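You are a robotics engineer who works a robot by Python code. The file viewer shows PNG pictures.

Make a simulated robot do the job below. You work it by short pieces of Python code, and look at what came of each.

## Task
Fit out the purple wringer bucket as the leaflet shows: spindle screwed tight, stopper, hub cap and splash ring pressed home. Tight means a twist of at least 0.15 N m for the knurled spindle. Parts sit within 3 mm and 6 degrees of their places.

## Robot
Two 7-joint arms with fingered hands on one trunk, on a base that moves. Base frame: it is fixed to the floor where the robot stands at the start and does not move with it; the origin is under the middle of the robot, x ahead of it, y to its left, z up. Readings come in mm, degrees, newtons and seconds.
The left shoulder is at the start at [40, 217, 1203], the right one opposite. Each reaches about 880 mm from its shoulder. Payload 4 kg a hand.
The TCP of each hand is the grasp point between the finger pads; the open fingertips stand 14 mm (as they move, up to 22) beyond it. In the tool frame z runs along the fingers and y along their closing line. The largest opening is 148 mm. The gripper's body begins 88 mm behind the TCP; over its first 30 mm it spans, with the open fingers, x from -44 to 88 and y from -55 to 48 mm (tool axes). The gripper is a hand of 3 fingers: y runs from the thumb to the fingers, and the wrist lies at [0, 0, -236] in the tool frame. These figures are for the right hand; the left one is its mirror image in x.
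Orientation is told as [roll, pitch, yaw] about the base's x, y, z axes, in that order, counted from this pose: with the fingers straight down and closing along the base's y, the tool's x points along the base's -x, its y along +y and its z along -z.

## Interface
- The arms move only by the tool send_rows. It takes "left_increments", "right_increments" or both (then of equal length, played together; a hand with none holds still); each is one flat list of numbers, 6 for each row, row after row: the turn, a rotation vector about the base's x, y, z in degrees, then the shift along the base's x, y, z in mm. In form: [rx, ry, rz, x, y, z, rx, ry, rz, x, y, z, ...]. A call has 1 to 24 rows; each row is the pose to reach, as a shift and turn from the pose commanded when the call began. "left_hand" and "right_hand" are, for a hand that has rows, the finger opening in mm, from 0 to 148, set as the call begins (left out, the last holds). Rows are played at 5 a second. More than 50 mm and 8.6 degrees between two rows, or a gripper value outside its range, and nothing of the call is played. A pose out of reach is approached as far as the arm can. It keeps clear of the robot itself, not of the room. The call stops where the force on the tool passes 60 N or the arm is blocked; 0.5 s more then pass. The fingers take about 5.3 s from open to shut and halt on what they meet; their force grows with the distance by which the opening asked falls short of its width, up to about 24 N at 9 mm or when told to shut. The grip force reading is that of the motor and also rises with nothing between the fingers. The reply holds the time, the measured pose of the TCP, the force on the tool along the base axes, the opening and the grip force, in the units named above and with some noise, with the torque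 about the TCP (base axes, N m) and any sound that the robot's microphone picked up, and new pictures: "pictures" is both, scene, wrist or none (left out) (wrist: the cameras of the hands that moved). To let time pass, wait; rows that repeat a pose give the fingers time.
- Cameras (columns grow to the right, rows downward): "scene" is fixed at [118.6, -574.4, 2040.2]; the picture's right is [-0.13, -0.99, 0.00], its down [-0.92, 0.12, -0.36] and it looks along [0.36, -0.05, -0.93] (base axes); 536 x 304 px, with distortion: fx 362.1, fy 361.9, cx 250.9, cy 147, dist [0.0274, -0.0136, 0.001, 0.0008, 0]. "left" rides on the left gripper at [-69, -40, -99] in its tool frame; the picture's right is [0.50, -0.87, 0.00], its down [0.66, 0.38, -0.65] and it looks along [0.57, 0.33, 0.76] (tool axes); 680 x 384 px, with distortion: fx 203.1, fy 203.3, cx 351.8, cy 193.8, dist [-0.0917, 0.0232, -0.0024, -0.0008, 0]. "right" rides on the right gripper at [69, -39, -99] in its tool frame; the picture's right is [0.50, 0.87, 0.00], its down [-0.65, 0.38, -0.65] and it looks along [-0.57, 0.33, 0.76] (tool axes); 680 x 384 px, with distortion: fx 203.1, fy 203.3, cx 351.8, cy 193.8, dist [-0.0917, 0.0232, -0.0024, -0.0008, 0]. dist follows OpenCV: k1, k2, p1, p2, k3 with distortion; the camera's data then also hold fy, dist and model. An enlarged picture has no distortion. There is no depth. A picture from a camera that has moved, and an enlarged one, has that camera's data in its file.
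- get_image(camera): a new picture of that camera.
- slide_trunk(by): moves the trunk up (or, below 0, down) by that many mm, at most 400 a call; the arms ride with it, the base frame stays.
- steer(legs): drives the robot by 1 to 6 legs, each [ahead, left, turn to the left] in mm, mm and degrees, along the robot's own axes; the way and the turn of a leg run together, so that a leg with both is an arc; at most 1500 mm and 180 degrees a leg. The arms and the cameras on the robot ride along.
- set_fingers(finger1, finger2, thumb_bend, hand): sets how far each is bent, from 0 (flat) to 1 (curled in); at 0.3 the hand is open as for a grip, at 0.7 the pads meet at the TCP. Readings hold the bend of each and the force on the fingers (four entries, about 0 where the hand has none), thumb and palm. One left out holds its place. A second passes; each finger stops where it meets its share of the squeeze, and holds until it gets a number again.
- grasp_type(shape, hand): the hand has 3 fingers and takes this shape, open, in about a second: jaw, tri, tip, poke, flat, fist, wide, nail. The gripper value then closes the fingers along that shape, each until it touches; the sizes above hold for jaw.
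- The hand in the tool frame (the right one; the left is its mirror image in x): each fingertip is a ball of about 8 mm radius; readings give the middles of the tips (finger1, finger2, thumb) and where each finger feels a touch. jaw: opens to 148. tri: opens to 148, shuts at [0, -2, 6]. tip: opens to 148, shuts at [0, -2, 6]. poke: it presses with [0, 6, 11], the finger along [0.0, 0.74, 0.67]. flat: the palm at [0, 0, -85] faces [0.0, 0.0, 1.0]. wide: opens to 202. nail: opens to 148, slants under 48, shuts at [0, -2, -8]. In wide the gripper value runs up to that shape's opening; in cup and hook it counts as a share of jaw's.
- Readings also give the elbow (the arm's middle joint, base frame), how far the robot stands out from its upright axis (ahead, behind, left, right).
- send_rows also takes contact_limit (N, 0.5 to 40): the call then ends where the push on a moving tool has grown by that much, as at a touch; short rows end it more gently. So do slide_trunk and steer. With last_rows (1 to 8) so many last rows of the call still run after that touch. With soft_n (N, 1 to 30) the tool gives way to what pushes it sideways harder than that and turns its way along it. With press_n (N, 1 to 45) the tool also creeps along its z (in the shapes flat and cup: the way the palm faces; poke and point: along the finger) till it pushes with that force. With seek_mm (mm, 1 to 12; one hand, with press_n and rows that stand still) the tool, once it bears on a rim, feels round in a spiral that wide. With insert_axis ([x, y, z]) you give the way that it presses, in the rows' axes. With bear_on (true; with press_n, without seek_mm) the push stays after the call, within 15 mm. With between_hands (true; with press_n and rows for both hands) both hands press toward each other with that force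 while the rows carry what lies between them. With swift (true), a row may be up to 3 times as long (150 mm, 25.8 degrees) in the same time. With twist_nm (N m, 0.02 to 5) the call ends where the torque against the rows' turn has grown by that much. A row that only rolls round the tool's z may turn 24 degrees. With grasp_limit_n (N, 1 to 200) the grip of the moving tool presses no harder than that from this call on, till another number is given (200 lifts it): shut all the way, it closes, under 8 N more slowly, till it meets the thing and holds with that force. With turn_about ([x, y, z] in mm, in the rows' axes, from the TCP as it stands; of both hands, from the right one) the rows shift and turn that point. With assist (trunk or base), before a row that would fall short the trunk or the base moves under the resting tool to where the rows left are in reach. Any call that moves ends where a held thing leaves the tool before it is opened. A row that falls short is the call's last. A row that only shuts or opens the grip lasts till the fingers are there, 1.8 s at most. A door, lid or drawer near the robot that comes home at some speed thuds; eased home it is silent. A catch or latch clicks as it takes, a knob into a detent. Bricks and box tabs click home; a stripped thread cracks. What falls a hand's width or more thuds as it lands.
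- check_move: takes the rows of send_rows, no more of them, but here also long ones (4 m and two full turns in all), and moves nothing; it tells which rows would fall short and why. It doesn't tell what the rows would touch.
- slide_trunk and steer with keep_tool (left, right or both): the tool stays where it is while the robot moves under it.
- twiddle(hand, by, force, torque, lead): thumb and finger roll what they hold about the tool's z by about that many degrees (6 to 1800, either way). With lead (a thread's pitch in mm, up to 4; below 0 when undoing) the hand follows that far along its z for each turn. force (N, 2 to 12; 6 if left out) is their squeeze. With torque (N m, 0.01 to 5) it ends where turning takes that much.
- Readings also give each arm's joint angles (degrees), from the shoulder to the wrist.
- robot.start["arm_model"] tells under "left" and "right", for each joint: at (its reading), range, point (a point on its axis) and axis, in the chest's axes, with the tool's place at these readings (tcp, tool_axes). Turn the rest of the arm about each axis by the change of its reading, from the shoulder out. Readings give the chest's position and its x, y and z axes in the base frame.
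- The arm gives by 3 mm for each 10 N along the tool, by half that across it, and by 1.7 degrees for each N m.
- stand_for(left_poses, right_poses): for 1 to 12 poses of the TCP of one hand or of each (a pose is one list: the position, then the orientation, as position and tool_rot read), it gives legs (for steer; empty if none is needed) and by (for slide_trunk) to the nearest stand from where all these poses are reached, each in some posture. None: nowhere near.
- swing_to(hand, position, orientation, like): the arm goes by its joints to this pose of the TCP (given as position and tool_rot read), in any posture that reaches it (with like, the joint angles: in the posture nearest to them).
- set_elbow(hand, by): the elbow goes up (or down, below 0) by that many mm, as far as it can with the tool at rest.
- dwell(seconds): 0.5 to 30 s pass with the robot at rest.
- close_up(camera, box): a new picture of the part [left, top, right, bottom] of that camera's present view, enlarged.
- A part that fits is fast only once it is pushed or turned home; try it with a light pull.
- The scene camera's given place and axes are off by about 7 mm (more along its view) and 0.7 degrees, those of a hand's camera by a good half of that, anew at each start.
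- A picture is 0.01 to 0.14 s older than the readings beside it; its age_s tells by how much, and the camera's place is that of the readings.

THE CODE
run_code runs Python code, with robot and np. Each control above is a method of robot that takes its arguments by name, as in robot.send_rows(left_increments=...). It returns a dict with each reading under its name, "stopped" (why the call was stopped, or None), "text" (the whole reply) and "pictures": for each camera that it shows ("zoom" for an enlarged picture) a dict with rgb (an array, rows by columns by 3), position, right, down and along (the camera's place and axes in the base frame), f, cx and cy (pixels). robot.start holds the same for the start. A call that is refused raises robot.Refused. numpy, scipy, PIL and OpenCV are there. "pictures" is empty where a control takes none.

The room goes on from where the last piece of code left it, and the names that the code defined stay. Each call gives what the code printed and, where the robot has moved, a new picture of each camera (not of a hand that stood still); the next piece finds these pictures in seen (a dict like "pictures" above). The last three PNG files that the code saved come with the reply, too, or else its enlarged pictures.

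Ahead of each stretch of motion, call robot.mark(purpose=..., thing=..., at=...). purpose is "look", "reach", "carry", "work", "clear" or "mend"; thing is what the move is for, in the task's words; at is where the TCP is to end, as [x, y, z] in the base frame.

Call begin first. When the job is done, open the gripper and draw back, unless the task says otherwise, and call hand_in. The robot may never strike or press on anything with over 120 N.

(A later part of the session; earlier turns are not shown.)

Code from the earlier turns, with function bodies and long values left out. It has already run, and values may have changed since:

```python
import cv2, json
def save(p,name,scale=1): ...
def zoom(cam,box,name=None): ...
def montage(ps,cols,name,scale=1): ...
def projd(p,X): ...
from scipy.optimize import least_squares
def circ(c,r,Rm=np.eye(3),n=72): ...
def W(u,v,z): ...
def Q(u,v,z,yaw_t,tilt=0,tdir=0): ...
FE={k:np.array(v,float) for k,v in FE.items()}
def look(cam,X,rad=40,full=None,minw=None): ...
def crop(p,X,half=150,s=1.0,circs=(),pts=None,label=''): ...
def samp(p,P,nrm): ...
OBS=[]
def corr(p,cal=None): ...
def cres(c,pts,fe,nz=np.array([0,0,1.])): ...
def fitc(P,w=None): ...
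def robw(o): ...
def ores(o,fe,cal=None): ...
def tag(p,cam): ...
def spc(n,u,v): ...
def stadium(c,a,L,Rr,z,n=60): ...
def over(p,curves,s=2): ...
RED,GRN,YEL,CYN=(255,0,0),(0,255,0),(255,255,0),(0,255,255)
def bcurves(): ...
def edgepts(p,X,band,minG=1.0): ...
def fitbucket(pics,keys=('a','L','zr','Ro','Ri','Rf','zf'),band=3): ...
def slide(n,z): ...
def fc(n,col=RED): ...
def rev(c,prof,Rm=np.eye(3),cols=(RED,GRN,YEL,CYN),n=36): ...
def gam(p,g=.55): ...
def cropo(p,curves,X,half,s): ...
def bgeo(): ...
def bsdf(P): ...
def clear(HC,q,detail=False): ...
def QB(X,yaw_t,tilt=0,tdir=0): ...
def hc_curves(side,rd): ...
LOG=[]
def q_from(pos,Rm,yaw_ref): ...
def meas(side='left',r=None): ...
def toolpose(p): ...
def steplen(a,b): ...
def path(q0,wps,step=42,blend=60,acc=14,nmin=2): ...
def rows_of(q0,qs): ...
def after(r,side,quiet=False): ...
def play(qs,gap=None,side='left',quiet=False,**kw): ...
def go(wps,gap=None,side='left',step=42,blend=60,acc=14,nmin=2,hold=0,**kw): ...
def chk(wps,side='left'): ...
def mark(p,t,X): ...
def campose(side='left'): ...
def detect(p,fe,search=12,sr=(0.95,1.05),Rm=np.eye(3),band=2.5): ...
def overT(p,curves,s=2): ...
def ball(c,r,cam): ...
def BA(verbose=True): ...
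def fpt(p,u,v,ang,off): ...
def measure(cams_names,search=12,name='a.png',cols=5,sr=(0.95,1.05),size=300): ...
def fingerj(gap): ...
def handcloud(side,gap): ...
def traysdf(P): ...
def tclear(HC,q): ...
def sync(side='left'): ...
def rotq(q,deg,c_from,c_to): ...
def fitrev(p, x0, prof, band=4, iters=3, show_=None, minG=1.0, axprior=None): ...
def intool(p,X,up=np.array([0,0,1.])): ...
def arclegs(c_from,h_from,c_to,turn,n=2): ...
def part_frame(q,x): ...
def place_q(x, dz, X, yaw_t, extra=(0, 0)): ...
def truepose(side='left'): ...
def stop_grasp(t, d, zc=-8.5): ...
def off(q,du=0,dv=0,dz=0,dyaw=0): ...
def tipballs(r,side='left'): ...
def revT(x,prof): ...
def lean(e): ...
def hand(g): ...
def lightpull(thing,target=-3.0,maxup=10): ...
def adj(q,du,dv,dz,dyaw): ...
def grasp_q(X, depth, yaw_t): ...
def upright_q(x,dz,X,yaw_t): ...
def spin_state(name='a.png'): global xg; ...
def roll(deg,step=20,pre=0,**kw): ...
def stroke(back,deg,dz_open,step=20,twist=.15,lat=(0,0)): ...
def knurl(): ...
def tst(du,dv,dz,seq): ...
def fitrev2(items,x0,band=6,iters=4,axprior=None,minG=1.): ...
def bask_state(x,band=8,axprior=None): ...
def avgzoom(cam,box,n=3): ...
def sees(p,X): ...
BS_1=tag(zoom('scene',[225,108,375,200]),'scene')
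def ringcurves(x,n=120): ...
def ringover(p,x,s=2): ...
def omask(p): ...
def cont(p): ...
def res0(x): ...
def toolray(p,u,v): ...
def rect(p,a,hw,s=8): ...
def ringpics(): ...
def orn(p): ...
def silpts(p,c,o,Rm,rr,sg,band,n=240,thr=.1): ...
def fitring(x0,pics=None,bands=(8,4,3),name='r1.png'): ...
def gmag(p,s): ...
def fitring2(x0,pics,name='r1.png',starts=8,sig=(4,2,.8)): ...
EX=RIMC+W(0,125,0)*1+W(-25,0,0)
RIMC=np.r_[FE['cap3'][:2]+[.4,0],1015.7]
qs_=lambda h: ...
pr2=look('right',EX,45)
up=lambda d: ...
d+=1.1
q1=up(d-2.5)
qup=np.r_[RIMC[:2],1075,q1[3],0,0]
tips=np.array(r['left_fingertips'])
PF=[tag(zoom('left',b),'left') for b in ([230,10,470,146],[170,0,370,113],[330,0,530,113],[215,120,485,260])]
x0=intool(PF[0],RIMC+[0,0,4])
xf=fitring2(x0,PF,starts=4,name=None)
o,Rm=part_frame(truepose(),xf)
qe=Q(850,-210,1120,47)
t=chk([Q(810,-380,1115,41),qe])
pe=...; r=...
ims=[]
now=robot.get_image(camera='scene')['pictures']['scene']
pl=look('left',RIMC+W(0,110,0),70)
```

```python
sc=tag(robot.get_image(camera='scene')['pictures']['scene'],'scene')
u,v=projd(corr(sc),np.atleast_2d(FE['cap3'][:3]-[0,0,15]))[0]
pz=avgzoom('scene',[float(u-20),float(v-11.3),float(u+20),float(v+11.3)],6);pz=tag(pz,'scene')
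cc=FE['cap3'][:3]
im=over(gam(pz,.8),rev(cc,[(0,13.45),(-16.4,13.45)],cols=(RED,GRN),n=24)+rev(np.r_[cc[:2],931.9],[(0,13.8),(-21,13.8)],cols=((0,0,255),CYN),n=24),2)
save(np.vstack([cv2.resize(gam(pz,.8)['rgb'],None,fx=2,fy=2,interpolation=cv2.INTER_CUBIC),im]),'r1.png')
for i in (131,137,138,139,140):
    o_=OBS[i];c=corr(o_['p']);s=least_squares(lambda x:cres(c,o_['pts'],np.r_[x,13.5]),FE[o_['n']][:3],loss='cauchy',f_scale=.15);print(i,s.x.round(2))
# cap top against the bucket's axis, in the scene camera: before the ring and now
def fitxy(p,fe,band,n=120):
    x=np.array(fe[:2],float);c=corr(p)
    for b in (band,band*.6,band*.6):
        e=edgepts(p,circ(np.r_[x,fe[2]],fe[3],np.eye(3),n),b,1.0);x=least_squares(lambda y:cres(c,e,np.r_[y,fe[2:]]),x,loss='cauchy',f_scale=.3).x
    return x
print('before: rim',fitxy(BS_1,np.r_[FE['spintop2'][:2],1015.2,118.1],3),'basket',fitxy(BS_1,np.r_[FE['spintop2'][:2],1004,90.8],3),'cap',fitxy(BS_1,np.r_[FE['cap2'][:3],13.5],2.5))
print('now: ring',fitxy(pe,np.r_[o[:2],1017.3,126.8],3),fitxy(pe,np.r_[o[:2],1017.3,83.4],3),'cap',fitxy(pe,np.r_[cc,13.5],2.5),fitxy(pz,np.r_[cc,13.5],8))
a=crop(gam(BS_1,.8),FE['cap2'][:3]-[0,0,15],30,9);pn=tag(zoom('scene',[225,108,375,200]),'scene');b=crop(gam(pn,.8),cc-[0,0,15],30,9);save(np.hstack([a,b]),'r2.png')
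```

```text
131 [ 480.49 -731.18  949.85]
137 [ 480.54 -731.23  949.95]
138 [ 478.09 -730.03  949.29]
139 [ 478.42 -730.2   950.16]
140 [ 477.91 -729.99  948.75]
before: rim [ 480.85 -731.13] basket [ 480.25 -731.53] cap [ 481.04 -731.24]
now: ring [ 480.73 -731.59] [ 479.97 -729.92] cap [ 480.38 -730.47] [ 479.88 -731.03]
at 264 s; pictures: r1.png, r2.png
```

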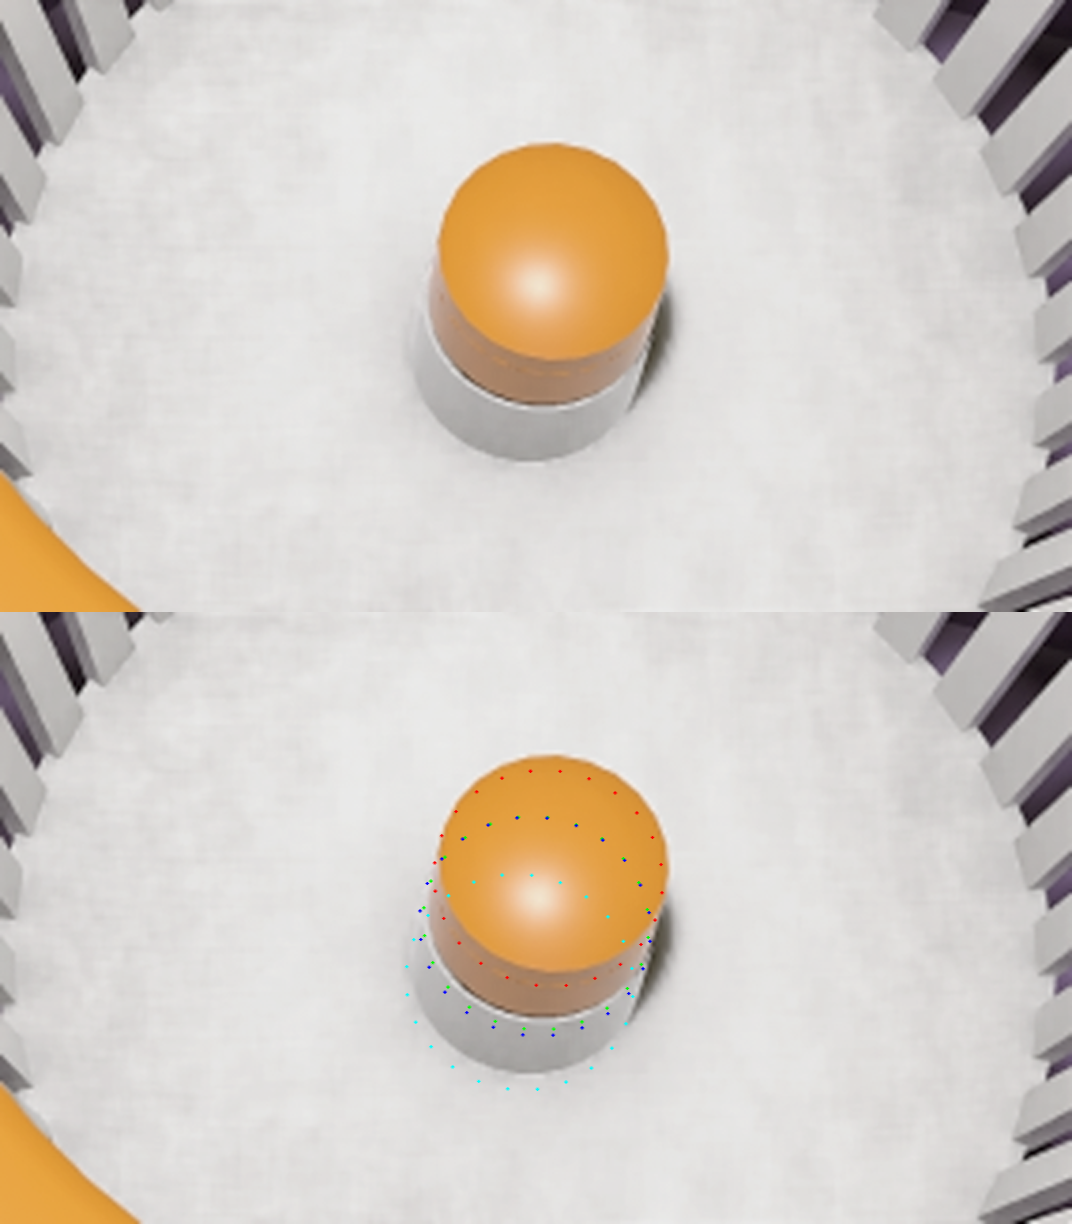

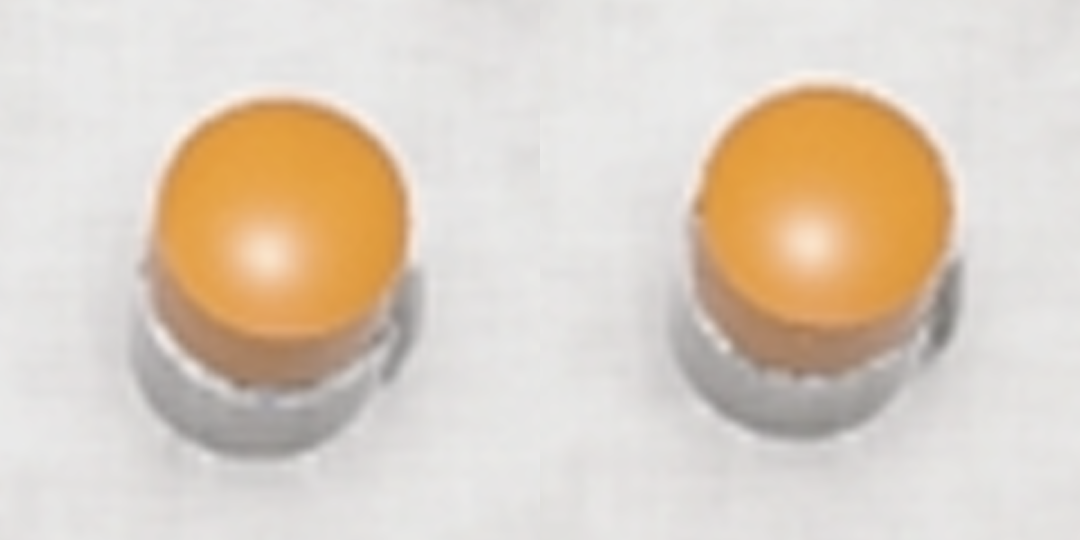

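Request:
hand_in()

```text
Handed in.
```

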